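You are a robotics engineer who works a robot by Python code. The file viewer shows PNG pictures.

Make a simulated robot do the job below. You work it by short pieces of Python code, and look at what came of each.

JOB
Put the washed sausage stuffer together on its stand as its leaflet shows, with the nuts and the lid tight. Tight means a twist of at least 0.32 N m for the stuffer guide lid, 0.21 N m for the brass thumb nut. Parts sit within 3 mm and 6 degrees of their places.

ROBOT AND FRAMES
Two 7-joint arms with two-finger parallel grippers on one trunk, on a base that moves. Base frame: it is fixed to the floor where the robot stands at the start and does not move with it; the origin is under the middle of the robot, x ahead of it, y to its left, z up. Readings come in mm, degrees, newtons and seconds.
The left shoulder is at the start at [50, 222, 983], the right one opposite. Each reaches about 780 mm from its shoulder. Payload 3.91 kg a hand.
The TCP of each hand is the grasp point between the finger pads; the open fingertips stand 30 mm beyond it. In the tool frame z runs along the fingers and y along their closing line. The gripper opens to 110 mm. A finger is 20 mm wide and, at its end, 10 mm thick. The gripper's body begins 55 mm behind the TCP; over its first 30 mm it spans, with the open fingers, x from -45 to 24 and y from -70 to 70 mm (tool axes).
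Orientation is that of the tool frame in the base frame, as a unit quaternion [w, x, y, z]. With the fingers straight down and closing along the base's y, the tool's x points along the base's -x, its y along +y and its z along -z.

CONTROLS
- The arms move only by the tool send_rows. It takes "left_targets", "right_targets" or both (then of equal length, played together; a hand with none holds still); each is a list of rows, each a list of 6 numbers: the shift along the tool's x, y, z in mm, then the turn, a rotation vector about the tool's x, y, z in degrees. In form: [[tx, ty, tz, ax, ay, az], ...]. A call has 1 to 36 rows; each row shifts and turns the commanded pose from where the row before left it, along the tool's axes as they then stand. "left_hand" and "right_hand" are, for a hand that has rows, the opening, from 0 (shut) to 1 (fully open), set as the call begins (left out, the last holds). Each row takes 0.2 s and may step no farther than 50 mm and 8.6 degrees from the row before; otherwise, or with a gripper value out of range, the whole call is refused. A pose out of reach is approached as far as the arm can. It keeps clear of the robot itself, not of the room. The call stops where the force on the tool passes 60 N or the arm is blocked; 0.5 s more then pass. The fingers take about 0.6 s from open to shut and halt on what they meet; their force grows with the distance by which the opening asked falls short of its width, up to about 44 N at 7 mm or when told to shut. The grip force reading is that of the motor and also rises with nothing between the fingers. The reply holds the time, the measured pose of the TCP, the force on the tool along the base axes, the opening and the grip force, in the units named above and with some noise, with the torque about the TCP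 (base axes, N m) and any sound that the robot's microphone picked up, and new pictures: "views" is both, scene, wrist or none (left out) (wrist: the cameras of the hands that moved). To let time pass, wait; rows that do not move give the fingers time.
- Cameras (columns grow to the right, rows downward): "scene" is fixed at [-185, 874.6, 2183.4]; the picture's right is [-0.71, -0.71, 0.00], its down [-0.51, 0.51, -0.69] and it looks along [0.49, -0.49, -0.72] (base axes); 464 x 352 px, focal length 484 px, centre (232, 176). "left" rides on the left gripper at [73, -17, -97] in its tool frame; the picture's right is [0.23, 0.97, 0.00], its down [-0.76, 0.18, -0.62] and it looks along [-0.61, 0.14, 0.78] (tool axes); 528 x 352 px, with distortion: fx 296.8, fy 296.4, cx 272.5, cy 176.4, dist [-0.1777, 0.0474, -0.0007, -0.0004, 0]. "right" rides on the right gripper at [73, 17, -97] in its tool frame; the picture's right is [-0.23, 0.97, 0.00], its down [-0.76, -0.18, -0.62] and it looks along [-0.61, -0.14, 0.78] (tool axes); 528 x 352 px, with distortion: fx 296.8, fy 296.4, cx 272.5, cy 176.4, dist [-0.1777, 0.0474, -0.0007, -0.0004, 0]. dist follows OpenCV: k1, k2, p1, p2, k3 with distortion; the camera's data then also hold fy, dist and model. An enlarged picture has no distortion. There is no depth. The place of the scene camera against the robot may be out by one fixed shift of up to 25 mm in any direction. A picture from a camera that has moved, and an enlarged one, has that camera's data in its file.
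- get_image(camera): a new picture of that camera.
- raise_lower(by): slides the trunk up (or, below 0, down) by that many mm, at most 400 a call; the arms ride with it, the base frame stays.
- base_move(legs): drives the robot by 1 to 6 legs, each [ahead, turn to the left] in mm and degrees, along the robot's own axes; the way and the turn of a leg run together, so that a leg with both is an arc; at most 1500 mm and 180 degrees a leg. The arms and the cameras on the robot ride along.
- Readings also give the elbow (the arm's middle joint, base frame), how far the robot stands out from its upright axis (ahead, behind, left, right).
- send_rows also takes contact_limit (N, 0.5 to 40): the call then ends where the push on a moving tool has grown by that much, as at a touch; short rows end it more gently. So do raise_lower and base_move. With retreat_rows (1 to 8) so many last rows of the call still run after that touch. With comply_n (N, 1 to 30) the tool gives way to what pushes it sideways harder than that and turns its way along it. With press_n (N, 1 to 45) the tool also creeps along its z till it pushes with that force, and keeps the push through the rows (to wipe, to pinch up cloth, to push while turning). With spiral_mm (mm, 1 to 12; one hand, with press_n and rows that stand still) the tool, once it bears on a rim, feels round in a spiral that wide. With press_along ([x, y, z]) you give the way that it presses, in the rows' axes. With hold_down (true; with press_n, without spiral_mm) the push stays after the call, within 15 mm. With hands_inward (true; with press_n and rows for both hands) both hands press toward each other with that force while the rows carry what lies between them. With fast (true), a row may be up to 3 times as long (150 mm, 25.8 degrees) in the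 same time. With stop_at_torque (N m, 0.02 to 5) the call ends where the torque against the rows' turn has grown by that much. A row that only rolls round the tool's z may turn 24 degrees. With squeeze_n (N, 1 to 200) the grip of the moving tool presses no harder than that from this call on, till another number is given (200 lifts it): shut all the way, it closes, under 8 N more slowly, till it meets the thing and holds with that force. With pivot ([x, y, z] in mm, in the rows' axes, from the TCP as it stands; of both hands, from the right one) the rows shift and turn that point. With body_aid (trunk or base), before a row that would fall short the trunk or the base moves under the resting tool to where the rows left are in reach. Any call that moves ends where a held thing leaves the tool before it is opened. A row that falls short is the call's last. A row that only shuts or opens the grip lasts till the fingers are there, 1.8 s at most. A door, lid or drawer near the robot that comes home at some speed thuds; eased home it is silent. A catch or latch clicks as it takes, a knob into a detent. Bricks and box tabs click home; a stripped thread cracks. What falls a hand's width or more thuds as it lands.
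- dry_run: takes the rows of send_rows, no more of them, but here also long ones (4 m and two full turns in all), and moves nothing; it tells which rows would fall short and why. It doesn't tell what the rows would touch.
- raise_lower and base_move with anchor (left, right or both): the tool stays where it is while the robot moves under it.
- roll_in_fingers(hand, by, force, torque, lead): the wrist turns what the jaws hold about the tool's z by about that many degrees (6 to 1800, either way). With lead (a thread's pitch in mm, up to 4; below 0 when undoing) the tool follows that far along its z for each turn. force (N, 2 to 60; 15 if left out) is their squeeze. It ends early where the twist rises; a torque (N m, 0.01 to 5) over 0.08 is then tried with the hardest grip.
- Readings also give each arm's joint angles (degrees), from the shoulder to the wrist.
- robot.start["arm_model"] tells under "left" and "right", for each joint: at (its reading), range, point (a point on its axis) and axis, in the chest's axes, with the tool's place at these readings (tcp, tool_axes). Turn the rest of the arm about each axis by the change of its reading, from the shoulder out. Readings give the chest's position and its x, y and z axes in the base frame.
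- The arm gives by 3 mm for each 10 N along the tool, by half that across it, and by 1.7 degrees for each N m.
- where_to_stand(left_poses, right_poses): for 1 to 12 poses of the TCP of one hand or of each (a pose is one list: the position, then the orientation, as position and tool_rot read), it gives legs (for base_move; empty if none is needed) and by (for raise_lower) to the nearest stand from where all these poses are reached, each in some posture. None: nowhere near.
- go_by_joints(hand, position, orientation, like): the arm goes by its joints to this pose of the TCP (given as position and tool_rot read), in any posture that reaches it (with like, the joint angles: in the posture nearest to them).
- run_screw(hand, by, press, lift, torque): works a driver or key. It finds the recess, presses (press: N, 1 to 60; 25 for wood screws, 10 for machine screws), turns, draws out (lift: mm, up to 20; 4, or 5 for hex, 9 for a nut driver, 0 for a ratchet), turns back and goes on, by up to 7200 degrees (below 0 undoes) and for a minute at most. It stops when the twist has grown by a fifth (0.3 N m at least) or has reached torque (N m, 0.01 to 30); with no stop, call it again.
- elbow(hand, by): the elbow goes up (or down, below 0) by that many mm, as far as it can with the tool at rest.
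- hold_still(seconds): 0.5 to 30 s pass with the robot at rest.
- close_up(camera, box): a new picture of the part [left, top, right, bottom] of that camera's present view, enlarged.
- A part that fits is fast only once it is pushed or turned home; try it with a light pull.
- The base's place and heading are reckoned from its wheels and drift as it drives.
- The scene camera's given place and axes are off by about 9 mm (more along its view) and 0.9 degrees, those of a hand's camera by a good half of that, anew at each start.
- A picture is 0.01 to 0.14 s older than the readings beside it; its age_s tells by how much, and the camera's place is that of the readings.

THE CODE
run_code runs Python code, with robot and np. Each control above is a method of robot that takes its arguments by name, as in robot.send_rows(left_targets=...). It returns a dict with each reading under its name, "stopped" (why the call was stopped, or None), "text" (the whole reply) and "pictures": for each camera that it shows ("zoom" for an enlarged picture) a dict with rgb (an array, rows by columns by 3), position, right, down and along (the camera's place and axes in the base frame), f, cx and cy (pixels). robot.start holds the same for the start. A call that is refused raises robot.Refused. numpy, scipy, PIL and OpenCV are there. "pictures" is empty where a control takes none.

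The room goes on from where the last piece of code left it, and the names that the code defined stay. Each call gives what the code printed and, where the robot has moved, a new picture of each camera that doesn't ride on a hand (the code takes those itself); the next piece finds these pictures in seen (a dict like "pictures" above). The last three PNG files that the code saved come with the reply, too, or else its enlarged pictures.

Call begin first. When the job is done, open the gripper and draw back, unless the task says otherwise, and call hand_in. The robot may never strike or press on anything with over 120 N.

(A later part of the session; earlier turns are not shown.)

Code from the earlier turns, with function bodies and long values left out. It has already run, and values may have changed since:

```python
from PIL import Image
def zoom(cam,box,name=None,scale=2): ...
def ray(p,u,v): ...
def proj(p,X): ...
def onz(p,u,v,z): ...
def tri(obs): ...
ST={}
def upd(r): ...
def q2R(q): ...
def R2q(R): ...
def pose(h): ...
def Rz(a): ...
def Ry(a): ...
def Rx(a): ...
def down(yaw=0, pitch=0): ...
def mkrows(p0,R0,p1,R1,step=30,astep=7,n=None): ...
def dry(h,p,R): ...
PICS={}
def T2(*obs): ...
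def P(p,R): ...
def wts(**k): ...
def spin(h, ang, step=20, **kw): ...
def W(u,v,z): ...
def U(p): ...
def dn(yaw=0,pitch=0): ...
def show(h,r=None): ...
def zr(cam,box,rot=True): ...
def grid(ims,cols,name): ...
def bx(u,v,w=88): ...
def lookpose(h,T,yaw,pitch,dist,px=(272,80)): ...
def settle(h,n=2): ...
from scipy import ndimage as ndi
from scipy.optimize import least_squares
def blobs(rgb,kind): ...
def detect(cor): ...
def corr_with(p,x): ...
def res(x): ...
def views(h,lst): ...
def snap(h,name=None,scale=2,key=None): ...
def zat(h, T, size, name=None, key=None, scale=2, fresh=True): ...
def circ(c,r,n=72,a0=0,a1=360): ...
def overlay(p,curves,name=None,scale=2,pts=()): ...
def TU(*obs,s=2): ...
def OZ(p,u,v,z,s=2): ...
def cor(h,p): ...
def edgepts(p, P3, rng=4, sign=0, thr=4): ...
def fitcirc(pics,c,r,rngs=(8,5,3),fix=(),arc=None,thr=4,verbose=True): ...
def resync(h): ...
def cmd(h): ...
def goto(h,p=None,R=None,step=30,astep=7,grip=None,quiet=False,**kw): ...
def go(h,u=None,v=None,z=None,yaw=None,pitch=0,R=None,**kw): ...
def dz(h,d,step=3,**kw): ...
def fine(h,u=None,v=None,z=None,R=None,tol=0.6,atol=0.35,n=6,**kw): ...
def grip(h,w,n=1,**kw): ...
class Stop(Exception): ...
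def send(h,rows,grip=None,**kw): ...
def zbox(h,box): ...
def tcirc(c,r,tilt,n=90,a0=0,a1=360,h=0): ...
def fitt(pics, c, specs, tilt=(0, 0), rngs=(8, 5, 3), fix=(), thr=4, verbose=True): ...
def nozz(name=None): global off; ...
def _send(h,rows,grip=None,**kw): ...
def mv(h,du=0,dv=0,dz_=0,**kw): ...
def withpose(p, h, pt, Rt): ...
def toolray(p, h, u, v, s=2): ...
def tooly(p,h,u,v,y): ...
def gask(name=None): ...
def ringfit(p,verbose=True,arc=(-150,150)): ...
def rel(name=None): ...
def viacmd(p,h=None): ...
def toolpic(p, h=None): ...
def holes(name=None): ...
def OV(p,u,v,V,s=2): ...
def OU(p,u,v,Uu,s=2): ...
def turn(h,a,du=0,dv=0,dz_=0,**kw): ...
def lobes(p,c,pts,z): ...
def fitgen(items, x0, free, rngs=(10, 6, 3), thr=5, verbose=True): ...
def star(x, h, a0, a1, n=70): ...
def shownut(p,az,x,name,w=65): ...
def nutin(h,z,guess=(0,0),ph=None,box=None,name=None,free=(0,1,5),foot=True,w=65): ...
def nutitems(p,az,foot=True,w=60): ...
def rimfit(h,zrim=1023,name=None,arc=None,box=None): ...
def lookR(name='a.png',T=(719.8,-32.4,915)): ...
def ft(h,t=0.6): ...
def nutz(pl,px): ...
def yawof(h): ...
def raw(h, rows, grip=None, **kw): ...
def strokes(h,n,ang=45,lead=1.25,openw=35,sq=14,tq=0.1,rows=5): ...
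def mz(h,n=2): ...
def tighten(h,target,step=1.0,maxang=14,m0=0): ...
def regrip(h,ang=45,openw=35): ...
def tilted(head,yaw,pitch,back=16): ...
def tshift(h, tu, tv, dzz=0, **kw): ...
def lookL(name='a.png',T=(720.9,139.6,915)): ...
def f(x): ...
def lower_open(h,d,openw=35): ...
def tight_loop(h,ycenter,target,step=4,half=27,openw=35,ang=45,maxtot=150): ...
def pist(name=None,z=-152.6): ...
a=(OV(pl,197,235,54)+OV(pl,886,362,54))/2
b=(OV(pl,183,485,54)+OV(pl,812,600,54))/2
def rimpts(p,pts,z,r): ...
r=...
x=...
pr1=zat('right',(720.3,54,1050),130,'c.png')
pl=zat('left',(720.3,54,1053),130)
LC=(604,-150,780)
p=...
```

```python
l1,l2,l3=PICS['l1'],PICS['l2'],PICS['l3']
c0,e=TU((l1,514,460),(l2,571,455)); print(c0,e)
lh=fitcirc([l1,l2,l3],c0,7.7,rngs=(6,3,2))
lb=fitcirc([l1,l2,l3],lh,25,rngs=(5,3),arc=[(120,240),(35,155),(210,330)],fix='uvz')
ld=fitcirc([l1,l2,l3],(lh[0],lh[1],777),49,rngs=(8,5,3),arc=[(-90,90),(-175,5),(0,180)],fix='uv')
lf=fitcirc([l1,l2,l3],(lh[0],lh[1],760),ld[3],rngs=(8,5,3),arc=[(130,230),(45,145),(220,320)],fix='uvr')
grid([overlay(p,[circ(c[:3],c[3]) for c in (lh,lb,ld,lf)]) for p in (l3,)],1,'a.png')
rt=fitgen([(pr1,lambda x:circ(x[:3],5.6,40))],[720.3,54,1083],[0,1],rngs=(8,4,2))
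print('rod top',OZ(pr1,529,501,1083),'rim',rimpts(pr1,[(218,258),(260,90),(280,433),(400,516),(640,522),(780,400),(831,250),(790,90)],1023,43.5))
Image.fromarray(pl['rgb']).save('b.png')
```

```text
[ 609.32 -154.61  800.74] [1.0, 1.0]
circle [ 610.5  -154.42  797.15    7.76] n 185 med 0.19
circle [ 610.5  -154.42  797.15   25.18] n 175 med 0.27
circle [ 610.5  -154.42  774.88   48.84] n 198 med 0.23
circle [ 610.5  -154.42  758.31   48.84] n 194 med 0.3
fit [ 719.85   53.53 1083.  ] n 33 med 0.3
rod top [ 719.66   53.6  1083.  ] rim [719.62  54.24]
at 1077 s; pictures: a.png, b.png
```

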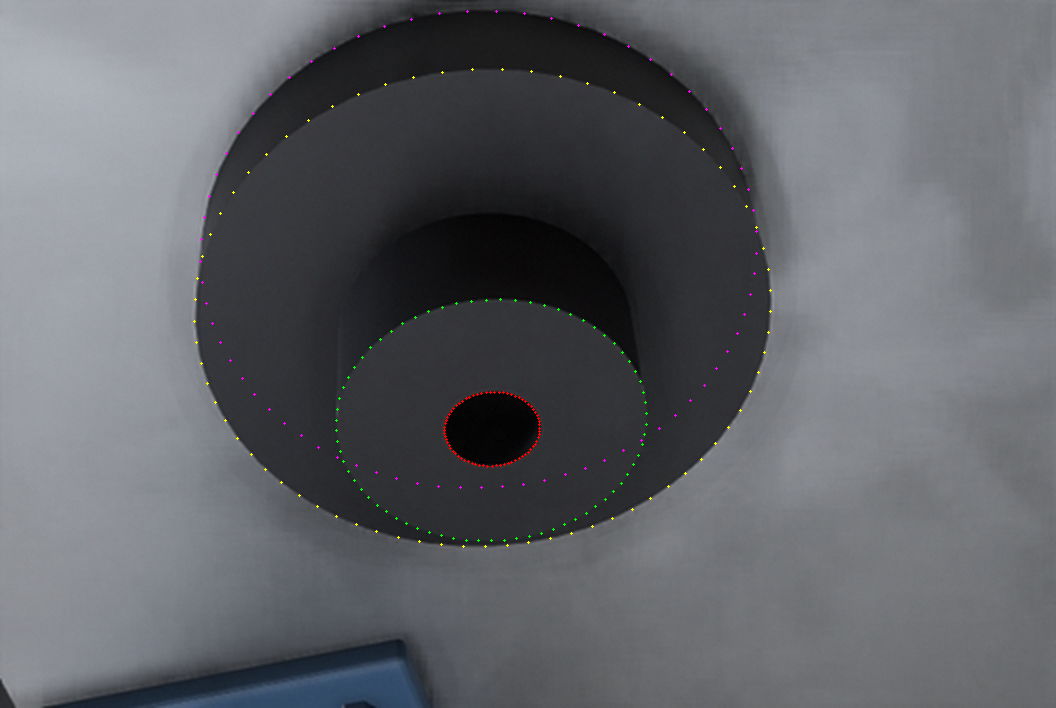

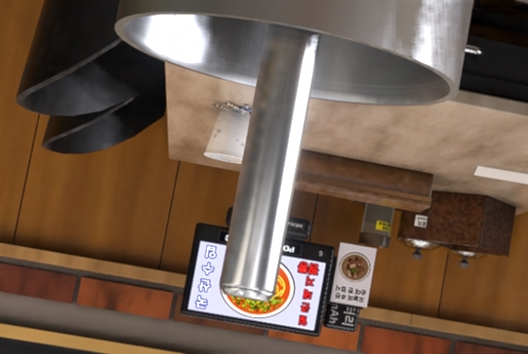

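```python
go('right',610.5,-154.4,880,90,0,grip=68/110,step=15)
go('right',610.5,-154.4,835,90,0,step=8); settle('right')
LB=[160,40,400,200]
def lidin(z,name=None,free=(0,1)):
    p=toolpic(zbox('right',LB))
    x=fitgen([(p,lambda x:circ(x[:3],7.76,50)),(p,lambda x:circ(x[:3],25.18,40,130,230))],[0,0,z],list(free),rngs=(10,5,3))
    if name: overlay(p,[circ(x[:3],7.76,50),circ(x[:3],25.18),circ(x[:3]-[0,0,22.3],48.84)],name)
    return x,p
x,p=lidin(797.6-835)
tshift('right',x[0]+0.4,x[1],-28,step=4,contact_limit=3)
x,p=lidin(797.6-807,'a.png')
```

```text
right uvz [ 612.59 -153.31  880.2 ] ax [0.001, 0.006, -1.0] yaw 90.1 F [-0.6, 0.1, -0.5] M [0.01, -0.0, -0.01] w 68.0 gf 0.0 stop None
right uvz [ 611.62 -154.54  835.8 ] ax [0.001, 0.006, -1.0] yaw 90.1 F [-1.1, -0.2, 0.3] M [-0.02, -0.03, 0.01] w 68.0 gf 0.0 stop None
fit [ -1.35   0.79 -37.4 ] n 78 med 0.25
right uvz [ 611.11 -155.05  807.  ] ax [0.001, 0.006, -1.0] yaw 90.1 F [-0.2, 0.1, -0.1] M [-0.01, 0.02, 0.02] w 68.0 gf 0.1 stop None
fit [-0.51  0.42 -9.4 ] n 74 med 0.27
at 1082 s; pictures: scene, a.png
```

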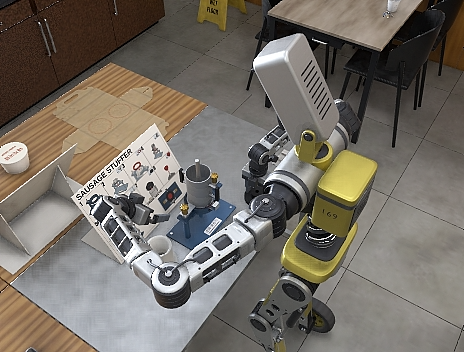

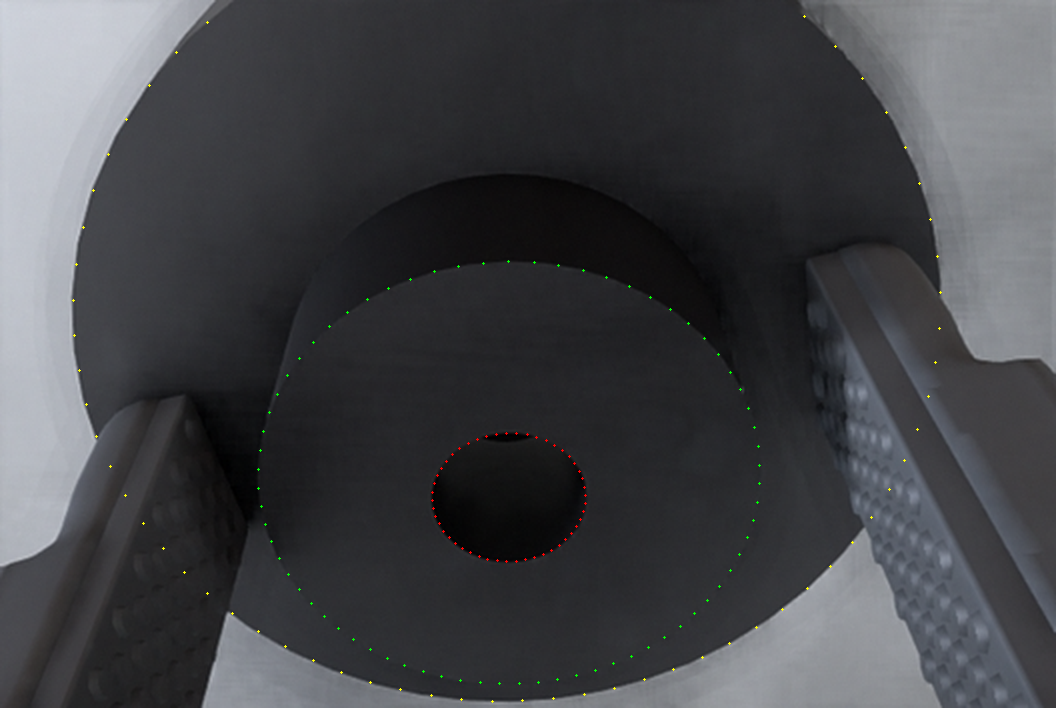

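```python
grip('right',0,n=4,squeeze_n=200)
dz('right',8,step=2)
lidin(-9.4)
go('right',640,-170,900,step=10)
go('right',690,-170,1150,120,step=14,astep=3)
lidin(-9.4)
go('right',720.3,53.7,1155,179,step=14,astep=4)
go('left',730,290,1100,-90,52); settle('left')
go('right',720.3,53.7,1137,179,step=3,contact_limit=3); settle('right')
xl,p=lidin(-9.4,'a.png')
pl=zat('left',(720.3,54,1080),130,'b.png')
snap('right','c.png')
print(ST['right_joint angles'])
```

```text
right uvz [ 611.03 -154.93  807.2 ] ax [0.001, 0.006, -1.0] yaw 90.1 F [0.8, 0.1, -0.1] M [0.03, 0.03, -0.03] w 48.7 gf 43.7 stop None
right uvz [ 612.25 -154.98  815.7 ] ax [0.001, 0.006, -1.0] yaw 90.1 F [0.4, 0.8, 0.0] M [0.03, 0.04, -0.01] w 48.7 gf 44.7 stop None
fit [-0.72  0.09 -9.4 ] n 65 med 0.24
right uvz [ 642.46 -169.77  899.8 ] ax [0.002, 0.007, -1.0] yaw 90.1 F [-0.2, -0.6, -1.0] M [-0.03, 0.03, 0.03] w 48.7 gf 44.0 stop None
right uvz [ 690.93 -169.06 1151.  ] ax [-0.0, 0.003, -1.0] yaw 120.0 F [-0.4, 0.1, -0.3] M [0.04, -0.01, 0.0] w 48.7 gf 44.1 stop None
fit [-0.74  0.11 -9.4 ] n 74 med 0.25
right uvz [ 720.24   54.36 1154.9 ] ax [-0.002, 0.002, -1.0] yaw 179.2 F [0.0, 1.0, -1.6] M [-0.02, 0.02, -0.03] w 48.7 gf 44.0 stop None
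left uvz [ 730.14  290.53 1101.2 ] ax [0.003, -0.788, -0.615] yaw -90.0 F [-0.3, -0.1, -0.4] M [-0.04, -0.0, 0.02] w 109.4 gf 0.0 stop None
right uvz [ 720.3    55.17 1138.7 ] ax [0.0, 0.002, -1.0] yaw 179.1 F [-0.6, 1.7, -0.2] M [-0.02, 0.05, 0.03] w 48.7 gf 43.4 stop None
fit [-0.7   0.09 -9.4 ] n 42 med 0.26
[99.9, 4.1, -81.6, 84.4, 99.1, -99.7, -97.2]
at 1098 s; pictures: scene, a.png, b.png, c.png
```

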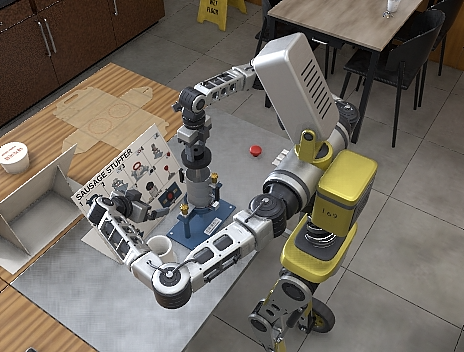

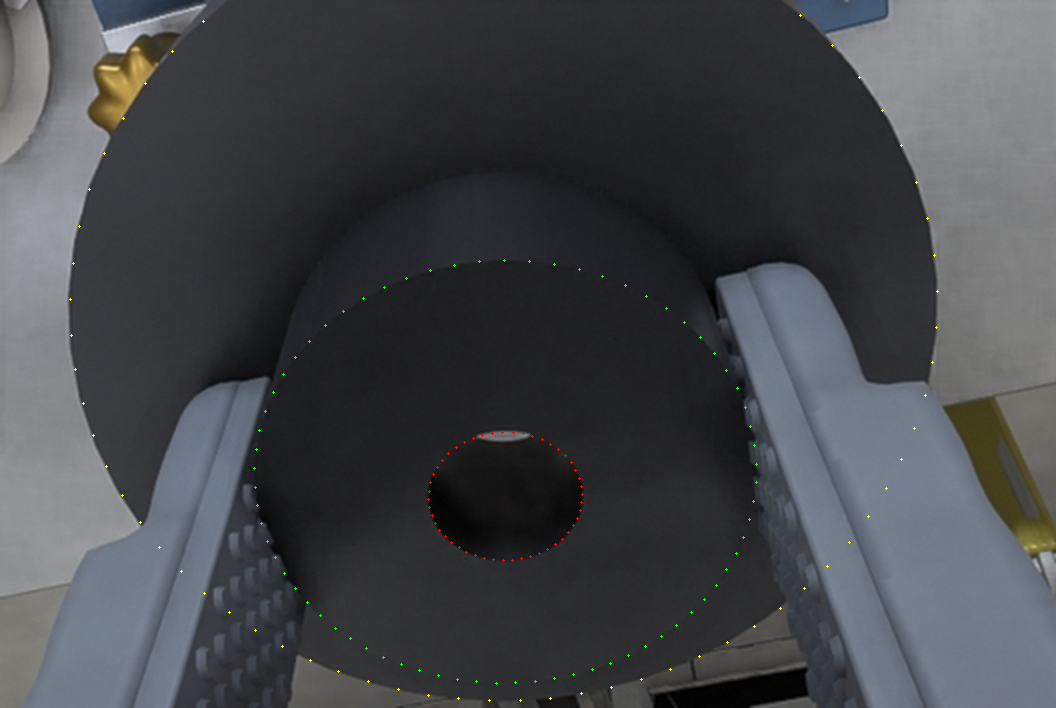

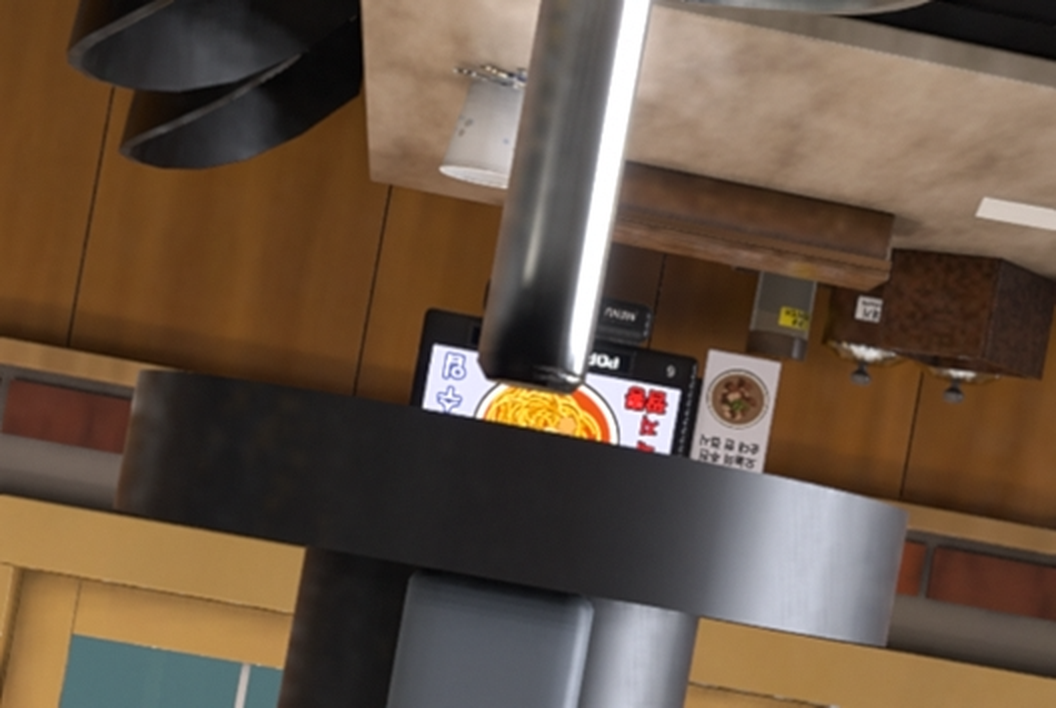

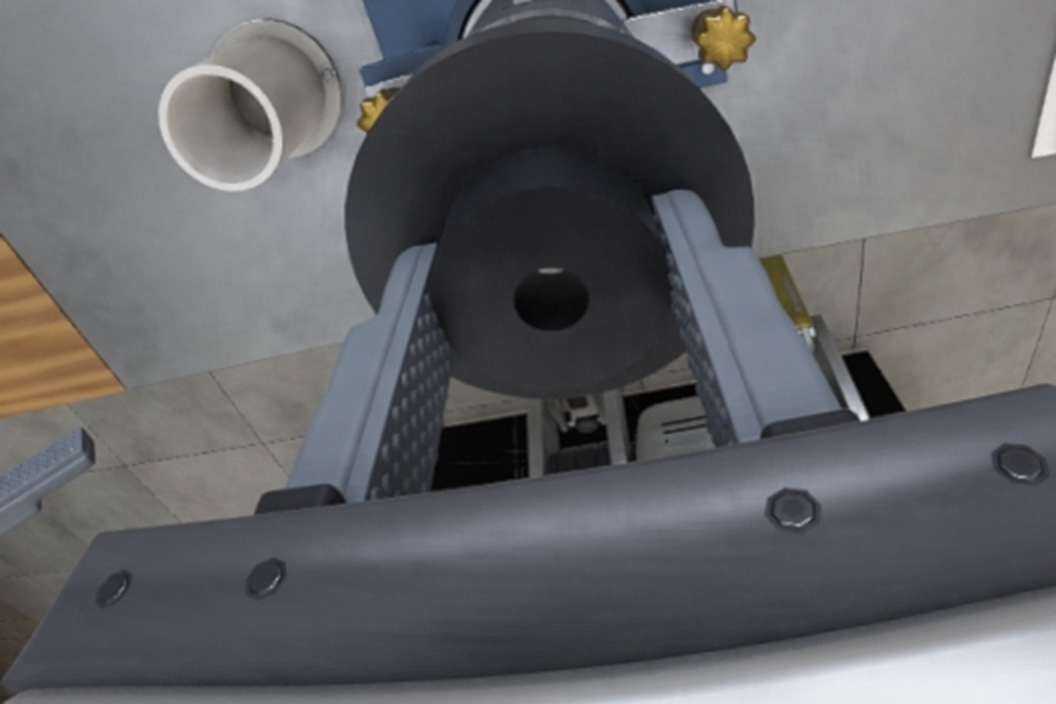

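```python
a=(OV(pl,478,358,54)+OV(pl,586,378,54))/2; b=(OV(pl,140,370,54)+OV(pl,907,512,54))/2; print('rod',a,'lid',b)
pc=viacmd(ST['pic_right']); print('nutR',OZ(pc,724,38,936.5),OZ(ST['pic_right'],724,38,936.5),U(cmd('right')[0]))
mv('right',float(np.clip(a[0]-b[0],-1.5,1.5)),0,-10,step=3,contact_limit=3)
r=dz('right',-20,step=0.8,contact_limit=3)
print(ft('right'))
xl,p=lidin(-9.4,'a.png')
pl=zat('left',(720.3,54,1050),150,'b.png')
```

```text
rod [ 719.58   54.   1080.78] lid [ 721.05   54.   1089.98]
nutR [721.44 -31.88 936.5 ] [721.64 -30.86 936.5 ] [ 720.3    53.78 1137.09]
right uvz [ 718.25   53.65 1128.2 ] ax [-0.002, 0.002, -1.0] yaw 179.1 F [-0.0, -0.1, -0.6] M [-0.06, -0.01, 0.02] w 48.7 gf 44.1 stop None
right uvz [ 718.55   54.61 1108.8 ] ax [0.0, 0.002, -1.0] yaw 179.1 F [0.7, 0.9, -1.5] M [-0.02, 0.0, 0.01] w 48.7 gf 43.8 stop None
(array([ 1.76, -0.88,  0.1 ]), array([-0.01,  0.01,  0.03]))
fit [-0.72  0.09 -9.4 ] n 48 med 0.25
at 1106 s; pictures: scene, a.png, b.png
```

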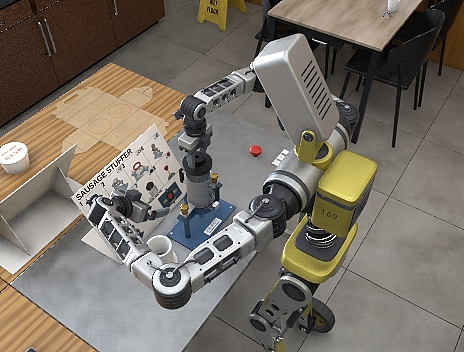

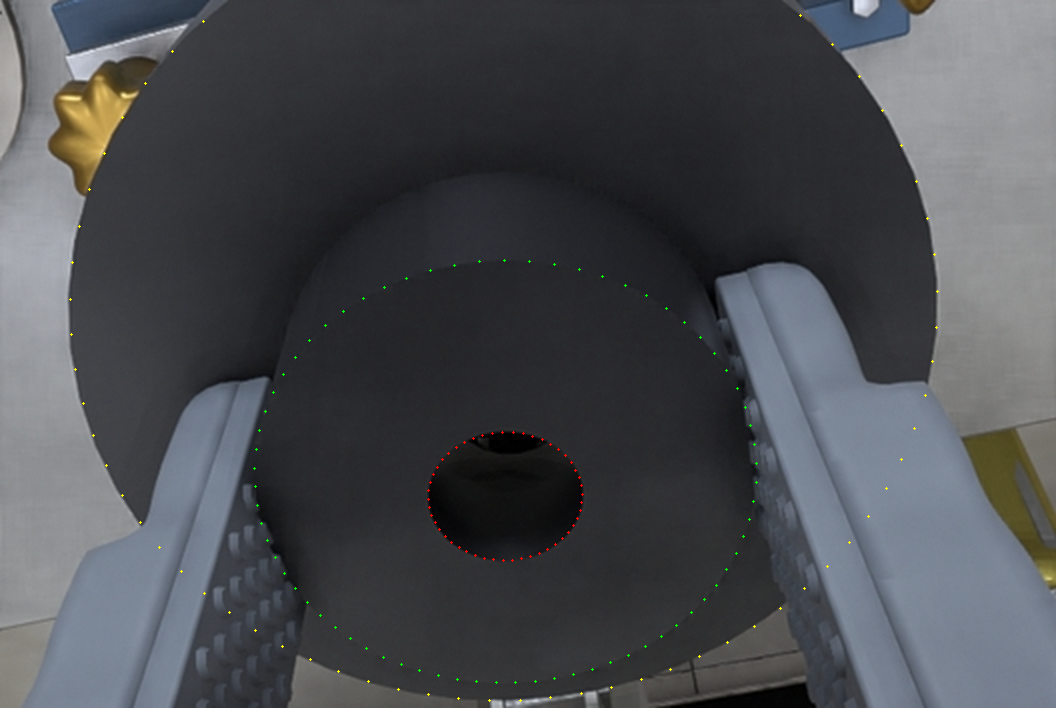

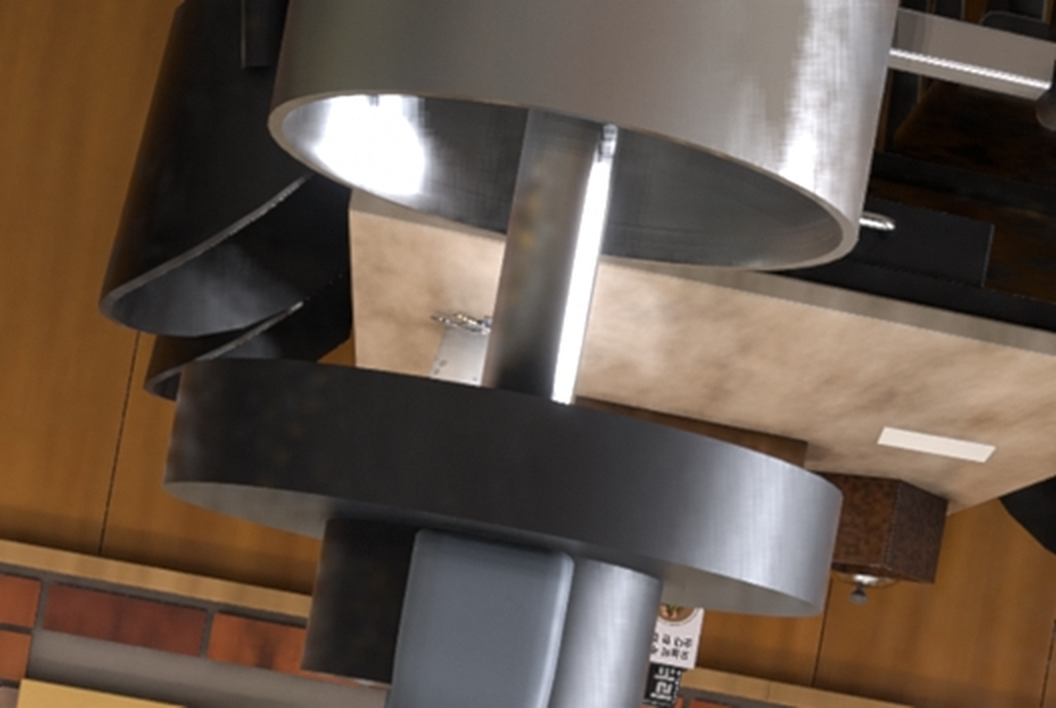

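```python
mv('right',0.4,-0.2,0)
r=go('right',z=1074,step=2,contact_limit=4)
print(ft('right'))
xl,p=lidin(-9.4,'a.png')
pl=zat('left',(720.3,54,1030),150,'b.png')
```

```text
right uvz [ 718.31   53.95 1108.  ] ax [-0.002, 0.002, -1.0] yaw 179.1 F [0.6, -0.0, -1.1] M [0.0, 0.01, -0.01] w 48.7 gf 43.4 stop None
right uvz [ 719.81   54.76 1074.3 ] ax [-0.002, 0.002, -1.0] yaw 179.1 F [0.0, 0.0, 0.2] M [-0.01, -0.01, 0.02] w 48.7 gf 43.5 stop None
(array([-0.82, -0.03, -0.9 ]), array([0.04, 0.  , 0.  ]))
fit [-0.76  0.07 -9.4 ] n 37 med 0.4
at 1111 s; pictures: scene, a.png, b.png
```

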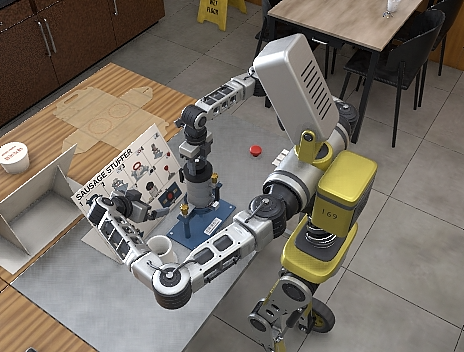

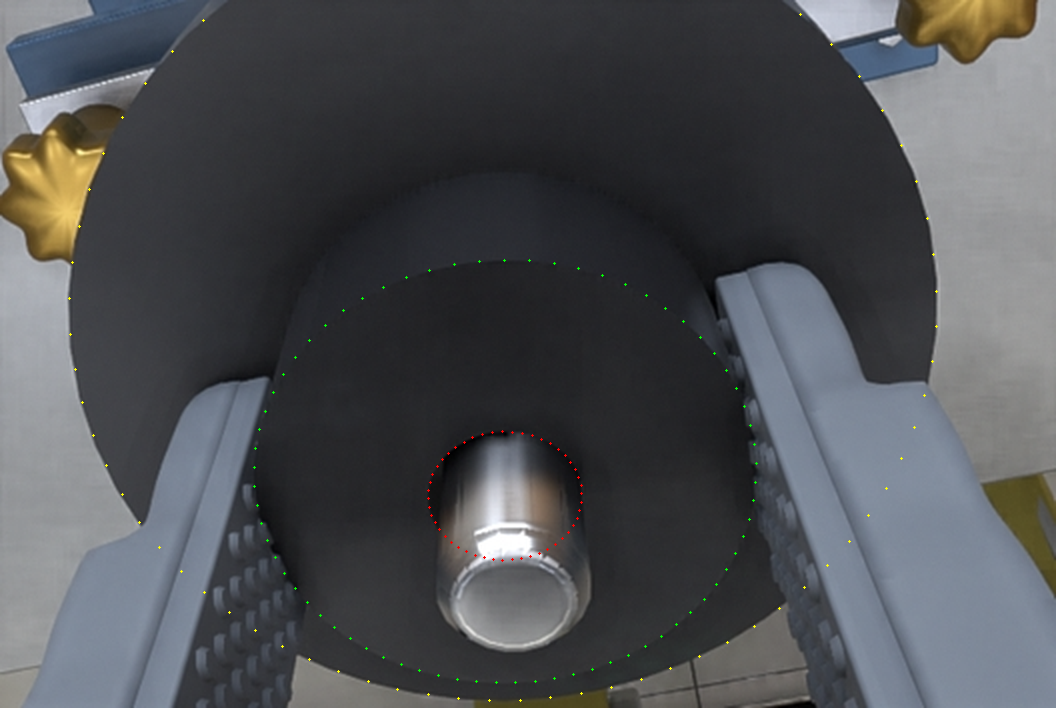

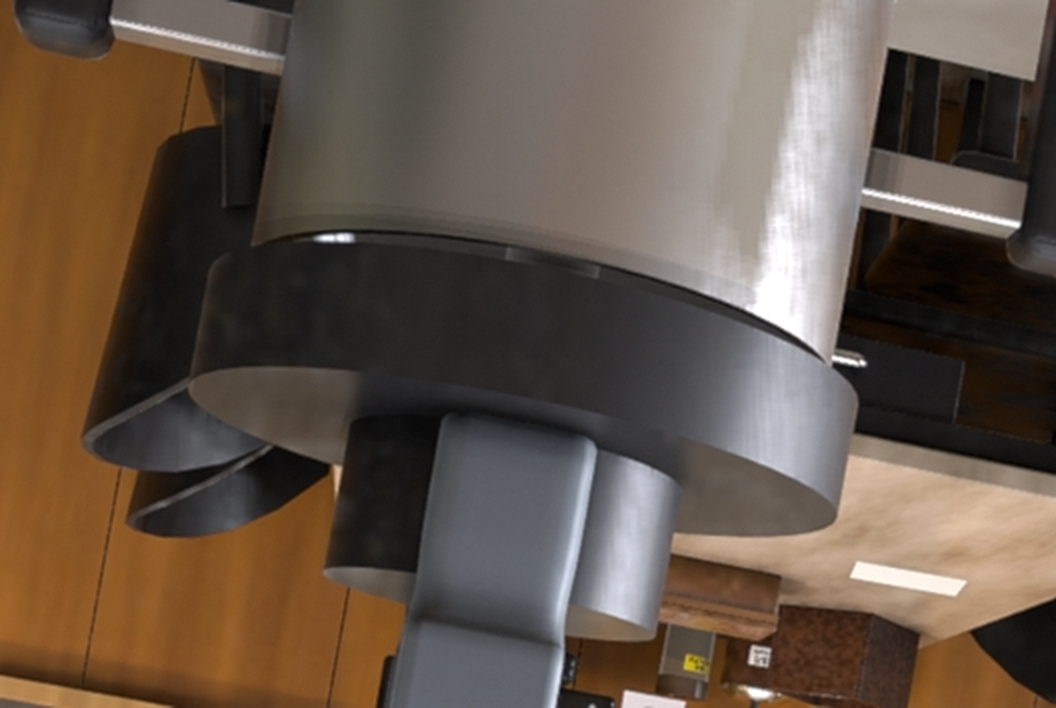

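```python
r=dz('right',-18,step=0.7,contact_limit=4)
print(ft('right'))
def lookLid(name='a.png'): return zat('left',(720.3,54,1030),150,name)
pl=lookLid()
```

```text
right uvz [ 719.12   53.88 1065.3 ] ax [-0.002, 0.002, -1.0] yaw 179.1 F [0.2, 1.2, -1.1] M [-0.05, 0.04, 0.0] w 48.7 gf 43.6 stop stopped in row 13 (right hand): the force on the tool changed by as much as was asked; the commanded pose now lies on the row's line, as far along as the tool got
(array([ 0.78,  2.29, -0.8 ]), array([-0.03,  0.07, -0.02]))
at 1114 s; pictures: scene, a.png
```

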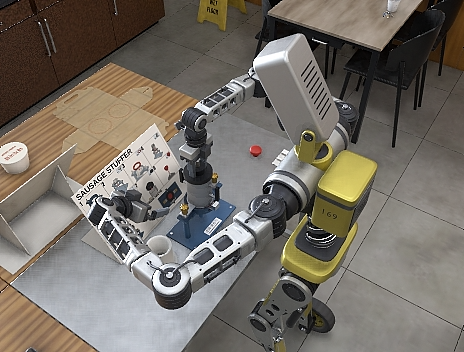

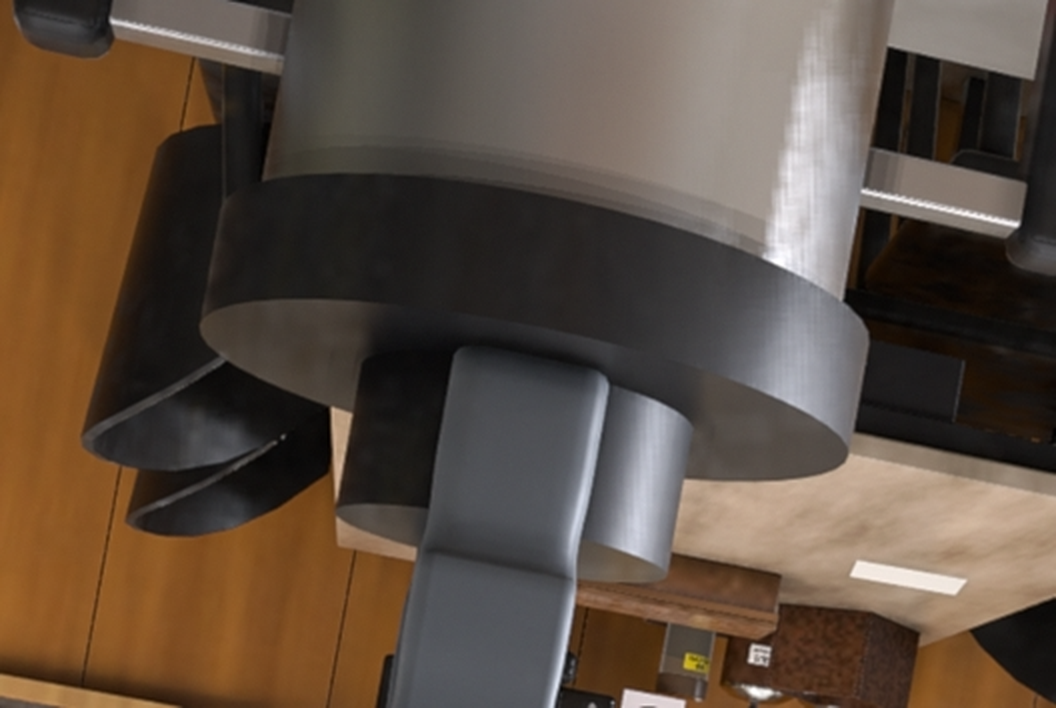

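```python
def ease(h,F,g=0.1):
    d=np.clip(g*F[:2],-0.4,0.4); return cmd(h)[1].T@W(d[0],d[1],0)
F,M=ft('right')
for i in range(8):
    d=ease('right',F)+[0,0,0.6]
    raw('right',[[float(a) for a in d]+[0,0,0]]); F,M=ft('right'); print(U(pose('right')[0]),F,M)
    if F[2]>3: break
pl=lookLid()
```

```text
[ 719.12   53.88 1065.3 ] [ 0.68  1.29 -1.5 ] [ 0.    0.   -0.03]
[ 719.12   53.88 1065.3 ] [ 0.66 -0.24  2.8 ] [ 0.01  0.05 -0.04]
[ 719.12   53.88 1065.3 ] [ 0.57 -0.22  2.4 ] [-0.04  0.03  0.01]
[ 719.12   53.88 1065.3 ] [0.41 0.02 4.  ] [-0.05  0.09  0.01]
at 1119 s; pictures: scene, a.png
```

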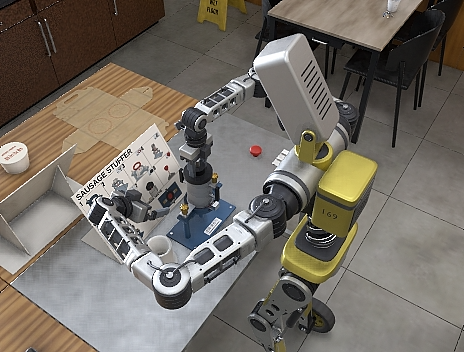

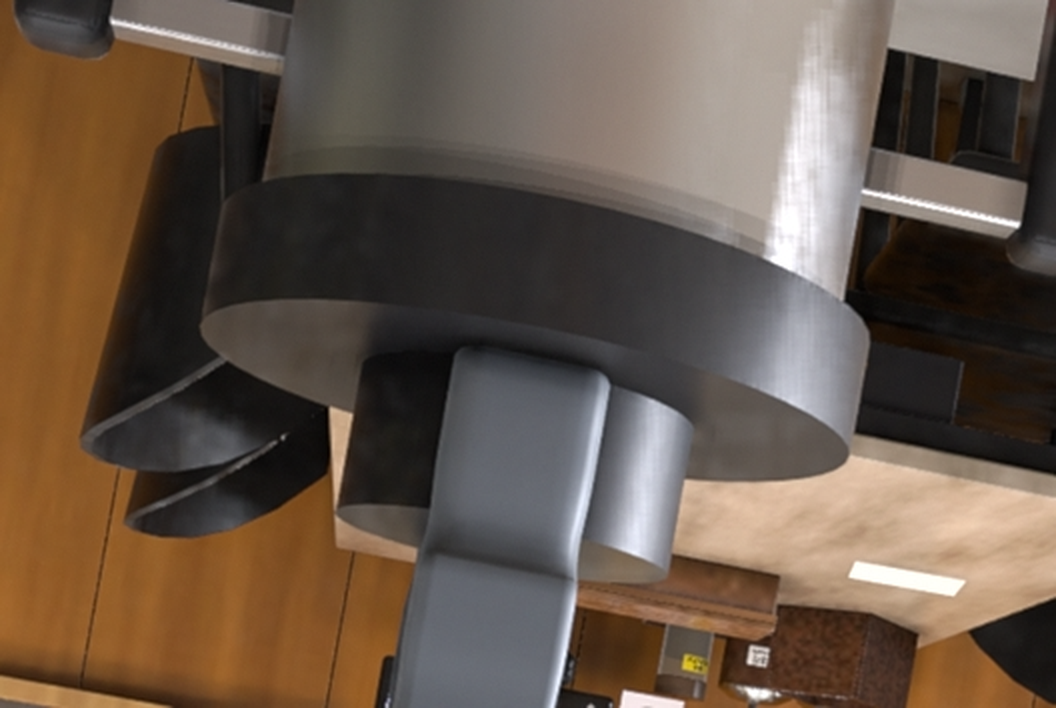

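```python
def edge_y(p,x0=520,y0=60,y1=110):
    g=p['rgb'][y0:y1,x0//2-8:x0//2+8].astype(float).mean((1,2)); d=np.diff(ndi.gaussian_filter1d(g,0.8)); j=d.argmin()
    a,b,c=d[j-1:j+2]; return y0+j+0.5*(a-c)/(a-2*b+c)
e0=edge_y(pl)
r=raw('right',[[0,0,2.0*6/360,0,0,6]]*15,stop_at_torque=0.15); show('right'); print(ft('right'))
pl=lookLid(); e1=edge_y(pl); print(e0,e1,(e0-e1)/ (pl['f']/ (np.linalg.norm(W(720.3,102,1018)-pl['position']))))
```

```text
right uvz [ 719.63   56.33 1064.  ] ax [0.006, -0.001, -1.0] yaw 89.4 F [4.5, 5.6, 2.3] M [0.0, 0.05, 0.07] w 48.7 gf 43.8 stop None
(array([3.87, 5.32, 2.7 ]), array([-0.03,  0.08,  0.09]))
93.89402208357083 90.04402882235516 1.034245175624188
at 1123 s; pictures: scene, a.png
```

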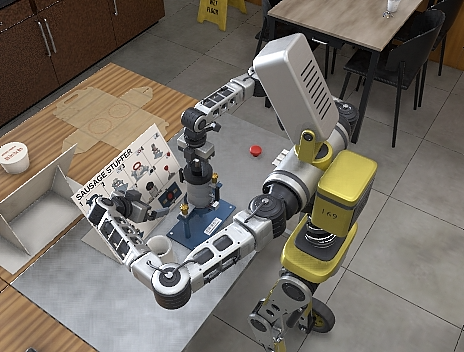

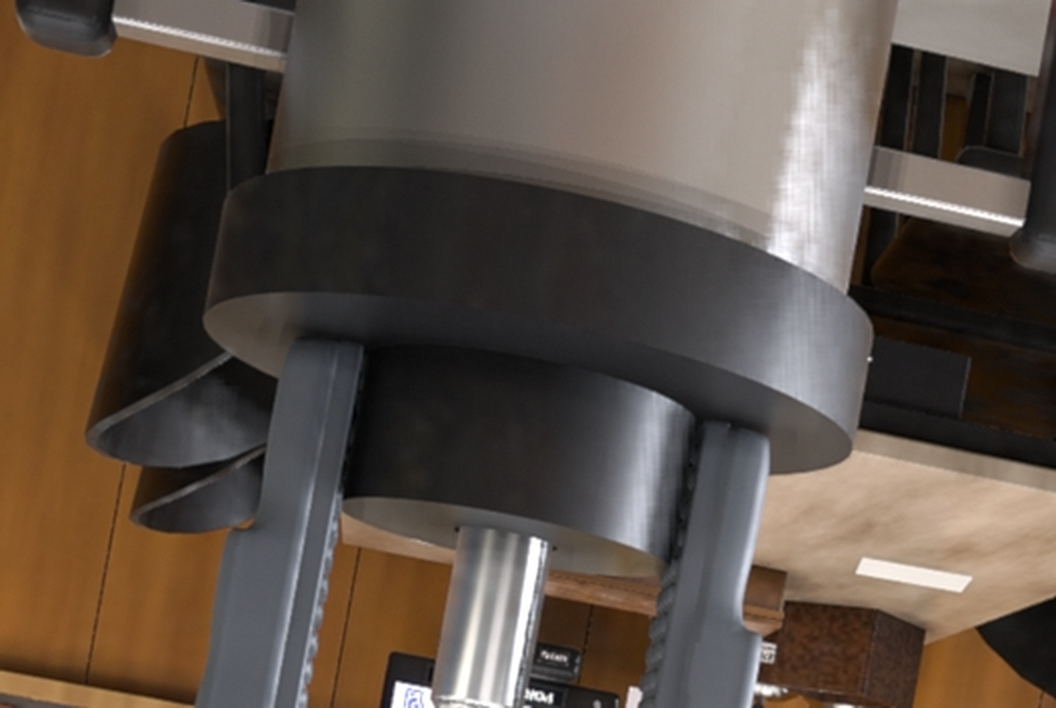

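```python
LY=89.0  # running yaw of the hand
def lid_turn(total,seg=45,tq=0.14,lead=2.8):
    global LY
    done=0
    while done<total:
        if LY-seg<-55:
            raw('right',[[0]*6],grip=62/110.)
            back=179-LY; n=int(np.ceil(back/20))
            r=raw('right',[[0,0,0,0,0,-back/n]]*n); assert not r['stopped']; LY=179
            raw('right',[[0]*6]*2,grip=0,squeeze_n=200); print('regrip w',ST['right_grip_width'])
        F,M=ft('right',0.5)
        for k in range(3):
            if np.linalg.norm(F[:2])<2 and -2.5<F[2]<3: break
            d=ease('right',F,0.12)+[0,0,float(np.clip(-0.2*(F[2]-0.3),-0.6,0.6))]
            raw('right',[[float(a) for a in d]+[0,0,0]]); F,M=ft('right',0.5)
        y0=yawof('right')
        r=raw('right',[[0,0,lead*5/360,0,0,5]]*(seg//5),stop_at_torque=tq)
        d=(y0-yawof('right'))%360; LY-=d; done+=d
        F,M=ft('right',0.5)
        print('turned %.0f yaw %.0f'%(done,LY),'z',ST['right_position'][2],'F',F.round(1),'Mz %.2f'%M[2],r['stopped'] or '')
        if r['stopped'] or M[2]>0.16: return False
    return True
ok=lid_turn(360)
pl=lookLid(); print(edge_y(pl))
```

```text
turned 45 yaw 44 z 1065.3 F [ 3.3 -1.   1.2] Mz 0.05 
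turned 90 yaw -1 z 1065.2 F [ 1.6 -2.4 -2.4] Mz 0.06 
turned 135 yaw -46 z 1063.7 F [-0.9 -2.3  0.1] Mz 0.07 
regrip w 48.7
turned 180 yaw 134 z 1064.3 F [-1.2 -3.9  0.7] Mz 0.07 
turned 225 yaw 89 z 1062.7 F [-4.9 -2.  -0.3] Mz 0.11 
turned 270 yaw 44 z 1063.3 F [-2.6 -0.9 -0.7] Mz 0.06 
turned 315 yaw -1 z 1061.4 F [-2.5  3.6 -0.4] Mz 0.10 
turned 360 yaw -46 z 1061.9 F [-0.7  5.5 -0.8] Mz 0.07 
78.92614849209419
at 1172 s; pictures: scene, a.png
```

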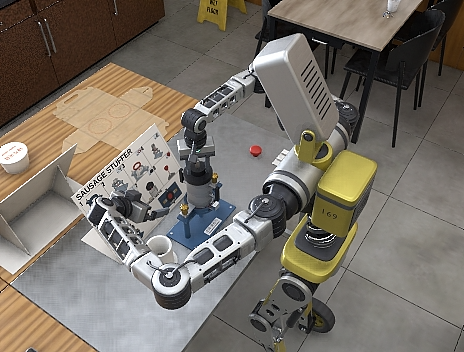

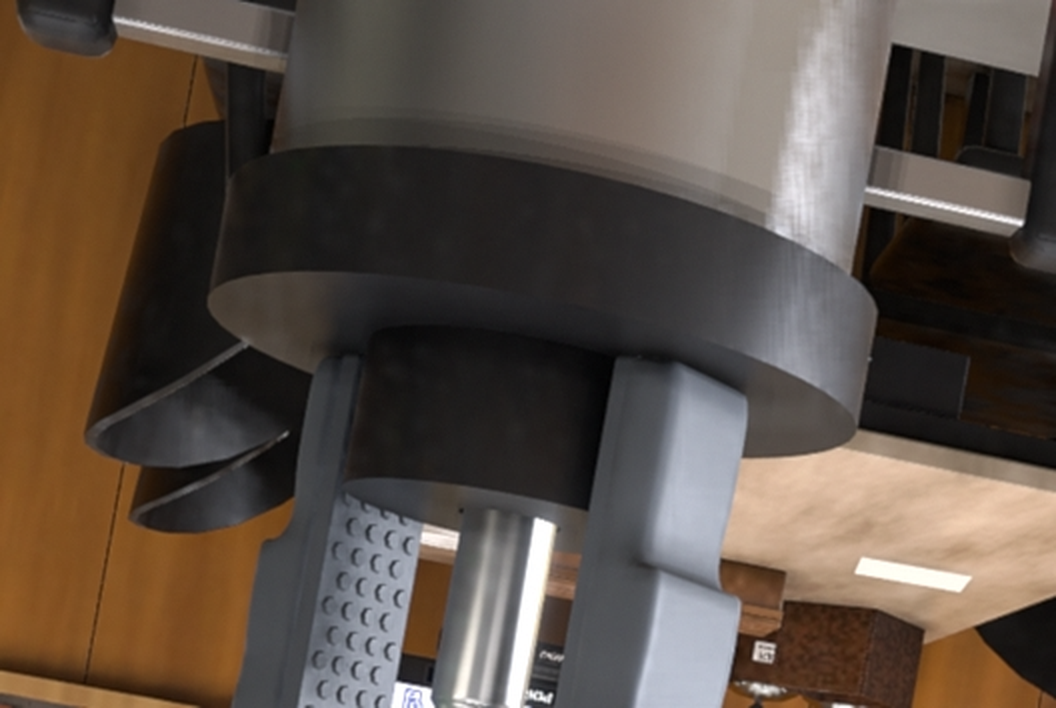

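```python
ok=lid_turn(540,lead=3.0)
pl=lookLid(); print(edge_y(pl,y0=50))
```

```text
regrip w 48.6
turned 45 yaw 134 z 1063.1 F [-0.4  2.3 -0.6] Mz 0.03 
turned 90 yaw 89 z 1063.2 F [ 4.4  4.3 -0.8] Mz 0.04 
turned 135 yaw 44 z 1063.2 F [ 3.5 -0.   0.5] Mz 0.05 
turned 180 yaw -1 z 1062.6 F [-1.5 -1.2 -0.2] Mz 0.01 
turned 225 yaw -46 z 1061.9 F [-1.  -3.4  0.2] Mz 0.08 
regrip w 48.1
turned 269 yaw 135 z 1062.0 F [-0.2 -0.4 -0.7] Mz -0.16 stopped in row 9 (right hand): the torque grew by the amount asked; the commanded pose is now the measured one
70.49812606071626
at 1213 s; pictures: scene, a.png
```

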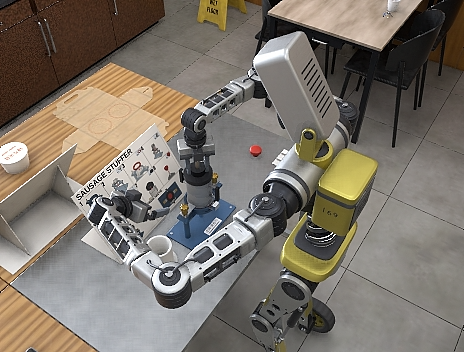

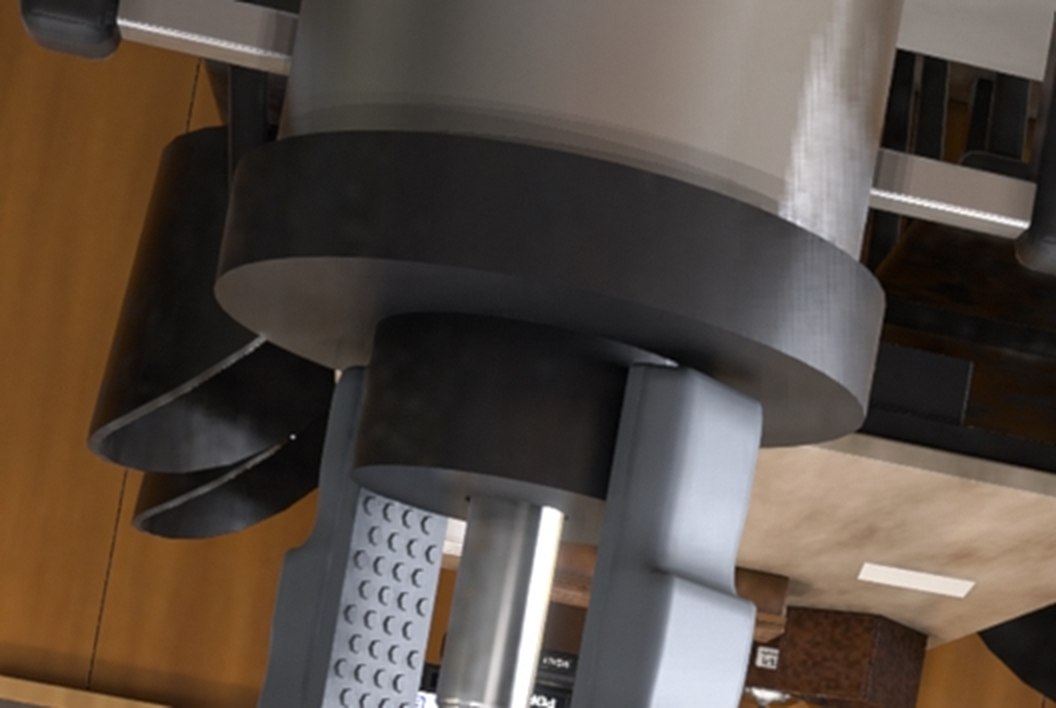

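```python
hist=[]
for i in range(25):
    r=raw('right',[[0,0,3*2/360,0,0,2]]*2); m=mz('right'); hist.append(m)
    print('yaw %.1f Mz %.3f'%(yawof('right'),m),ST['right_grip_width'],U(ST['right_ft_force']).round(1))
    if r['stopped'] or m>0.49 or (len(hist)>1 and np.mean(hist[-2:])>=0.44): break
pl=lookLid(); print(edge_y(pl,y0=50))
```

```text
yaw 131.4 Mz 0.290 48.1 [-0.  -0.2 -0.5]
yaw 127.4 Mz 0.355 48.1 [ 0.1 -0.8  0. ]
yaw 123.4 Mz 0.465 48.1 [-1.1 -2.8  0. ]
yaw 119.4 Mz 0.530 48.1 [-1.4 -1.3  0.5]
69.8544365684825
at 1220 s; pictures: scene, a.png
```

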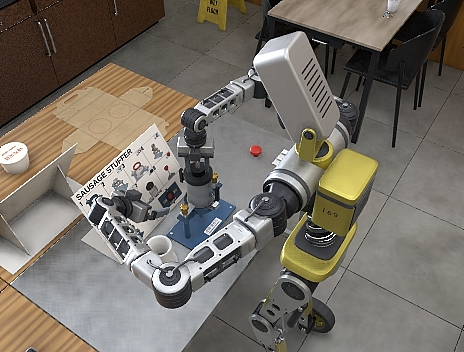

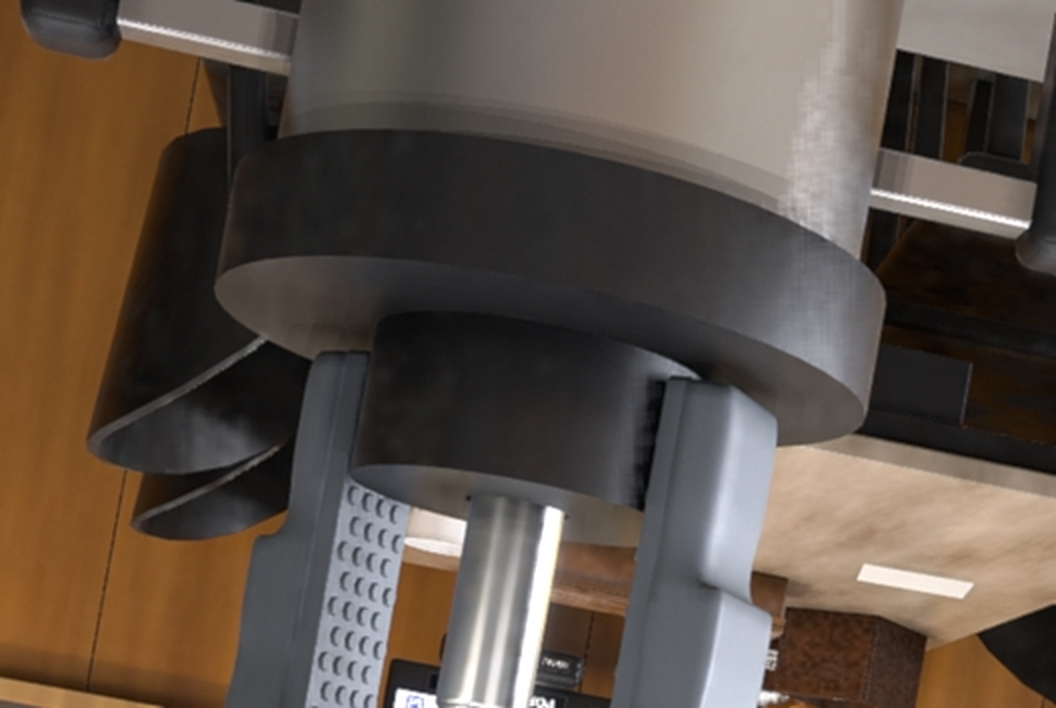

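```python
raw('right',[[0]*6],grip=66/110.); print('free Mz',mz('right')); resync('right')
go('right',z=1145,step=8)
pl=zat('left',(720.3,54,1055),150,'c.png',key='lidside')
go('right',700,-200,1120,90,step=25,grip=1)
KC=(738,-354,780)
for key,yaw,pitch,dist,n in (('k1',90,0,250,None),('k2',0,0,250,'a.png'),('k3',-60,0,250,None),('k4',-75,45,270,'b.png')):
    p,R=lookpose('right',KC,yaw,pitch,dist,(272,110) if pitch==0 else (272,160)); print(U(p)); assert p[2]>815
    goto('right',p+[0,0,60],R); goto('right',p,R); settle('right')
    zat('right',KC,90,n,key=key)
```

```text
free Mz 0.005
right uvz [ 721.4    54.53 1144.9 ] ax [-0.003, -0.0, -1.0] yaw 119.8 F [0.4, -1.1, -0.1] M [0.02, -0.0, 0.04] w 66.1 gf 0.0 stop None
right uvz [ 697.53 -201.5  1119.4 ] ax [-0.001, 0.004, -1.0] yaw 90.1 F [0.6, 0.2, -0.1] M [-0.01, 0.02, -0.01] w 109.9 gf 0.1 stop None
[ 729.4  -387.68  907.64]
right uvz [ 732.6  -389.14  968.7 ] ax [0.0, 0.003, -1.0] yaw 90.1 F [-0.1, 0.5, -0.1] M [0.03, -0.02, 0.02] w 109.9 gf 0.1 stop None
right uvz [ 730.2  -388.43  909.  ] ax [-0.001, 0.002, -1.0] yaw 90.2 F [-0.4, 0.4, -0.9] M [-0.0, -0.01, 0.01] w 109.9 gf 0.1 stop None
[ 704.32 -345.4   907.64]
right uvz [ 704.81 -345.64  968.  ] ax [0.002, -0.002, -1.0] yaw -0.2 F [0.2, 0.3, 0.2] M [-0.02, 0.02, 0.0] w 109.9 gf 0.1 stop None
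right uvz [ 702.69 -346.52  906.5 ] ax [0.002, -0.004, -1.0] yaw -0.1 F [-0.5, -0.1, -0.2] M [-0.01, 0.0, -0.01] w 109.9 gf 0.0 stop None
[ 728.61 -320.53  907.64]
right uvz [ 727.43 -319.51  966.6 ] ax [-0.003, -0.008, -1.0] yaw -60.1 F [0.1, -0.0, -0.3] M [-0.03, 0.03, 0.02] w 109.9 gf 0.1 stop None
right uvz [ 728.83 -321.13  907.4 ] ax [0.0, 0.0, -1.0] yaw -60.0 F [-0.2, -0.3, 0.2] M [-0.01, -0.01, -0.01] w 109.9 gf 0.1 stop None
[ 719.57 -210.82  810.65]
Traceback (most recent call last):
  File "code114", line 8, in <module>
    p,R=lookpose('right',KC,yaw,pitch,dist,(272,110) if pitch==0 else (272,160)); print(U(p)); assert p[2]>815
                                                                                                      ^^^^^^^^
AssertionError
at 1239 s; pictures: scene, c.png, a.png
```

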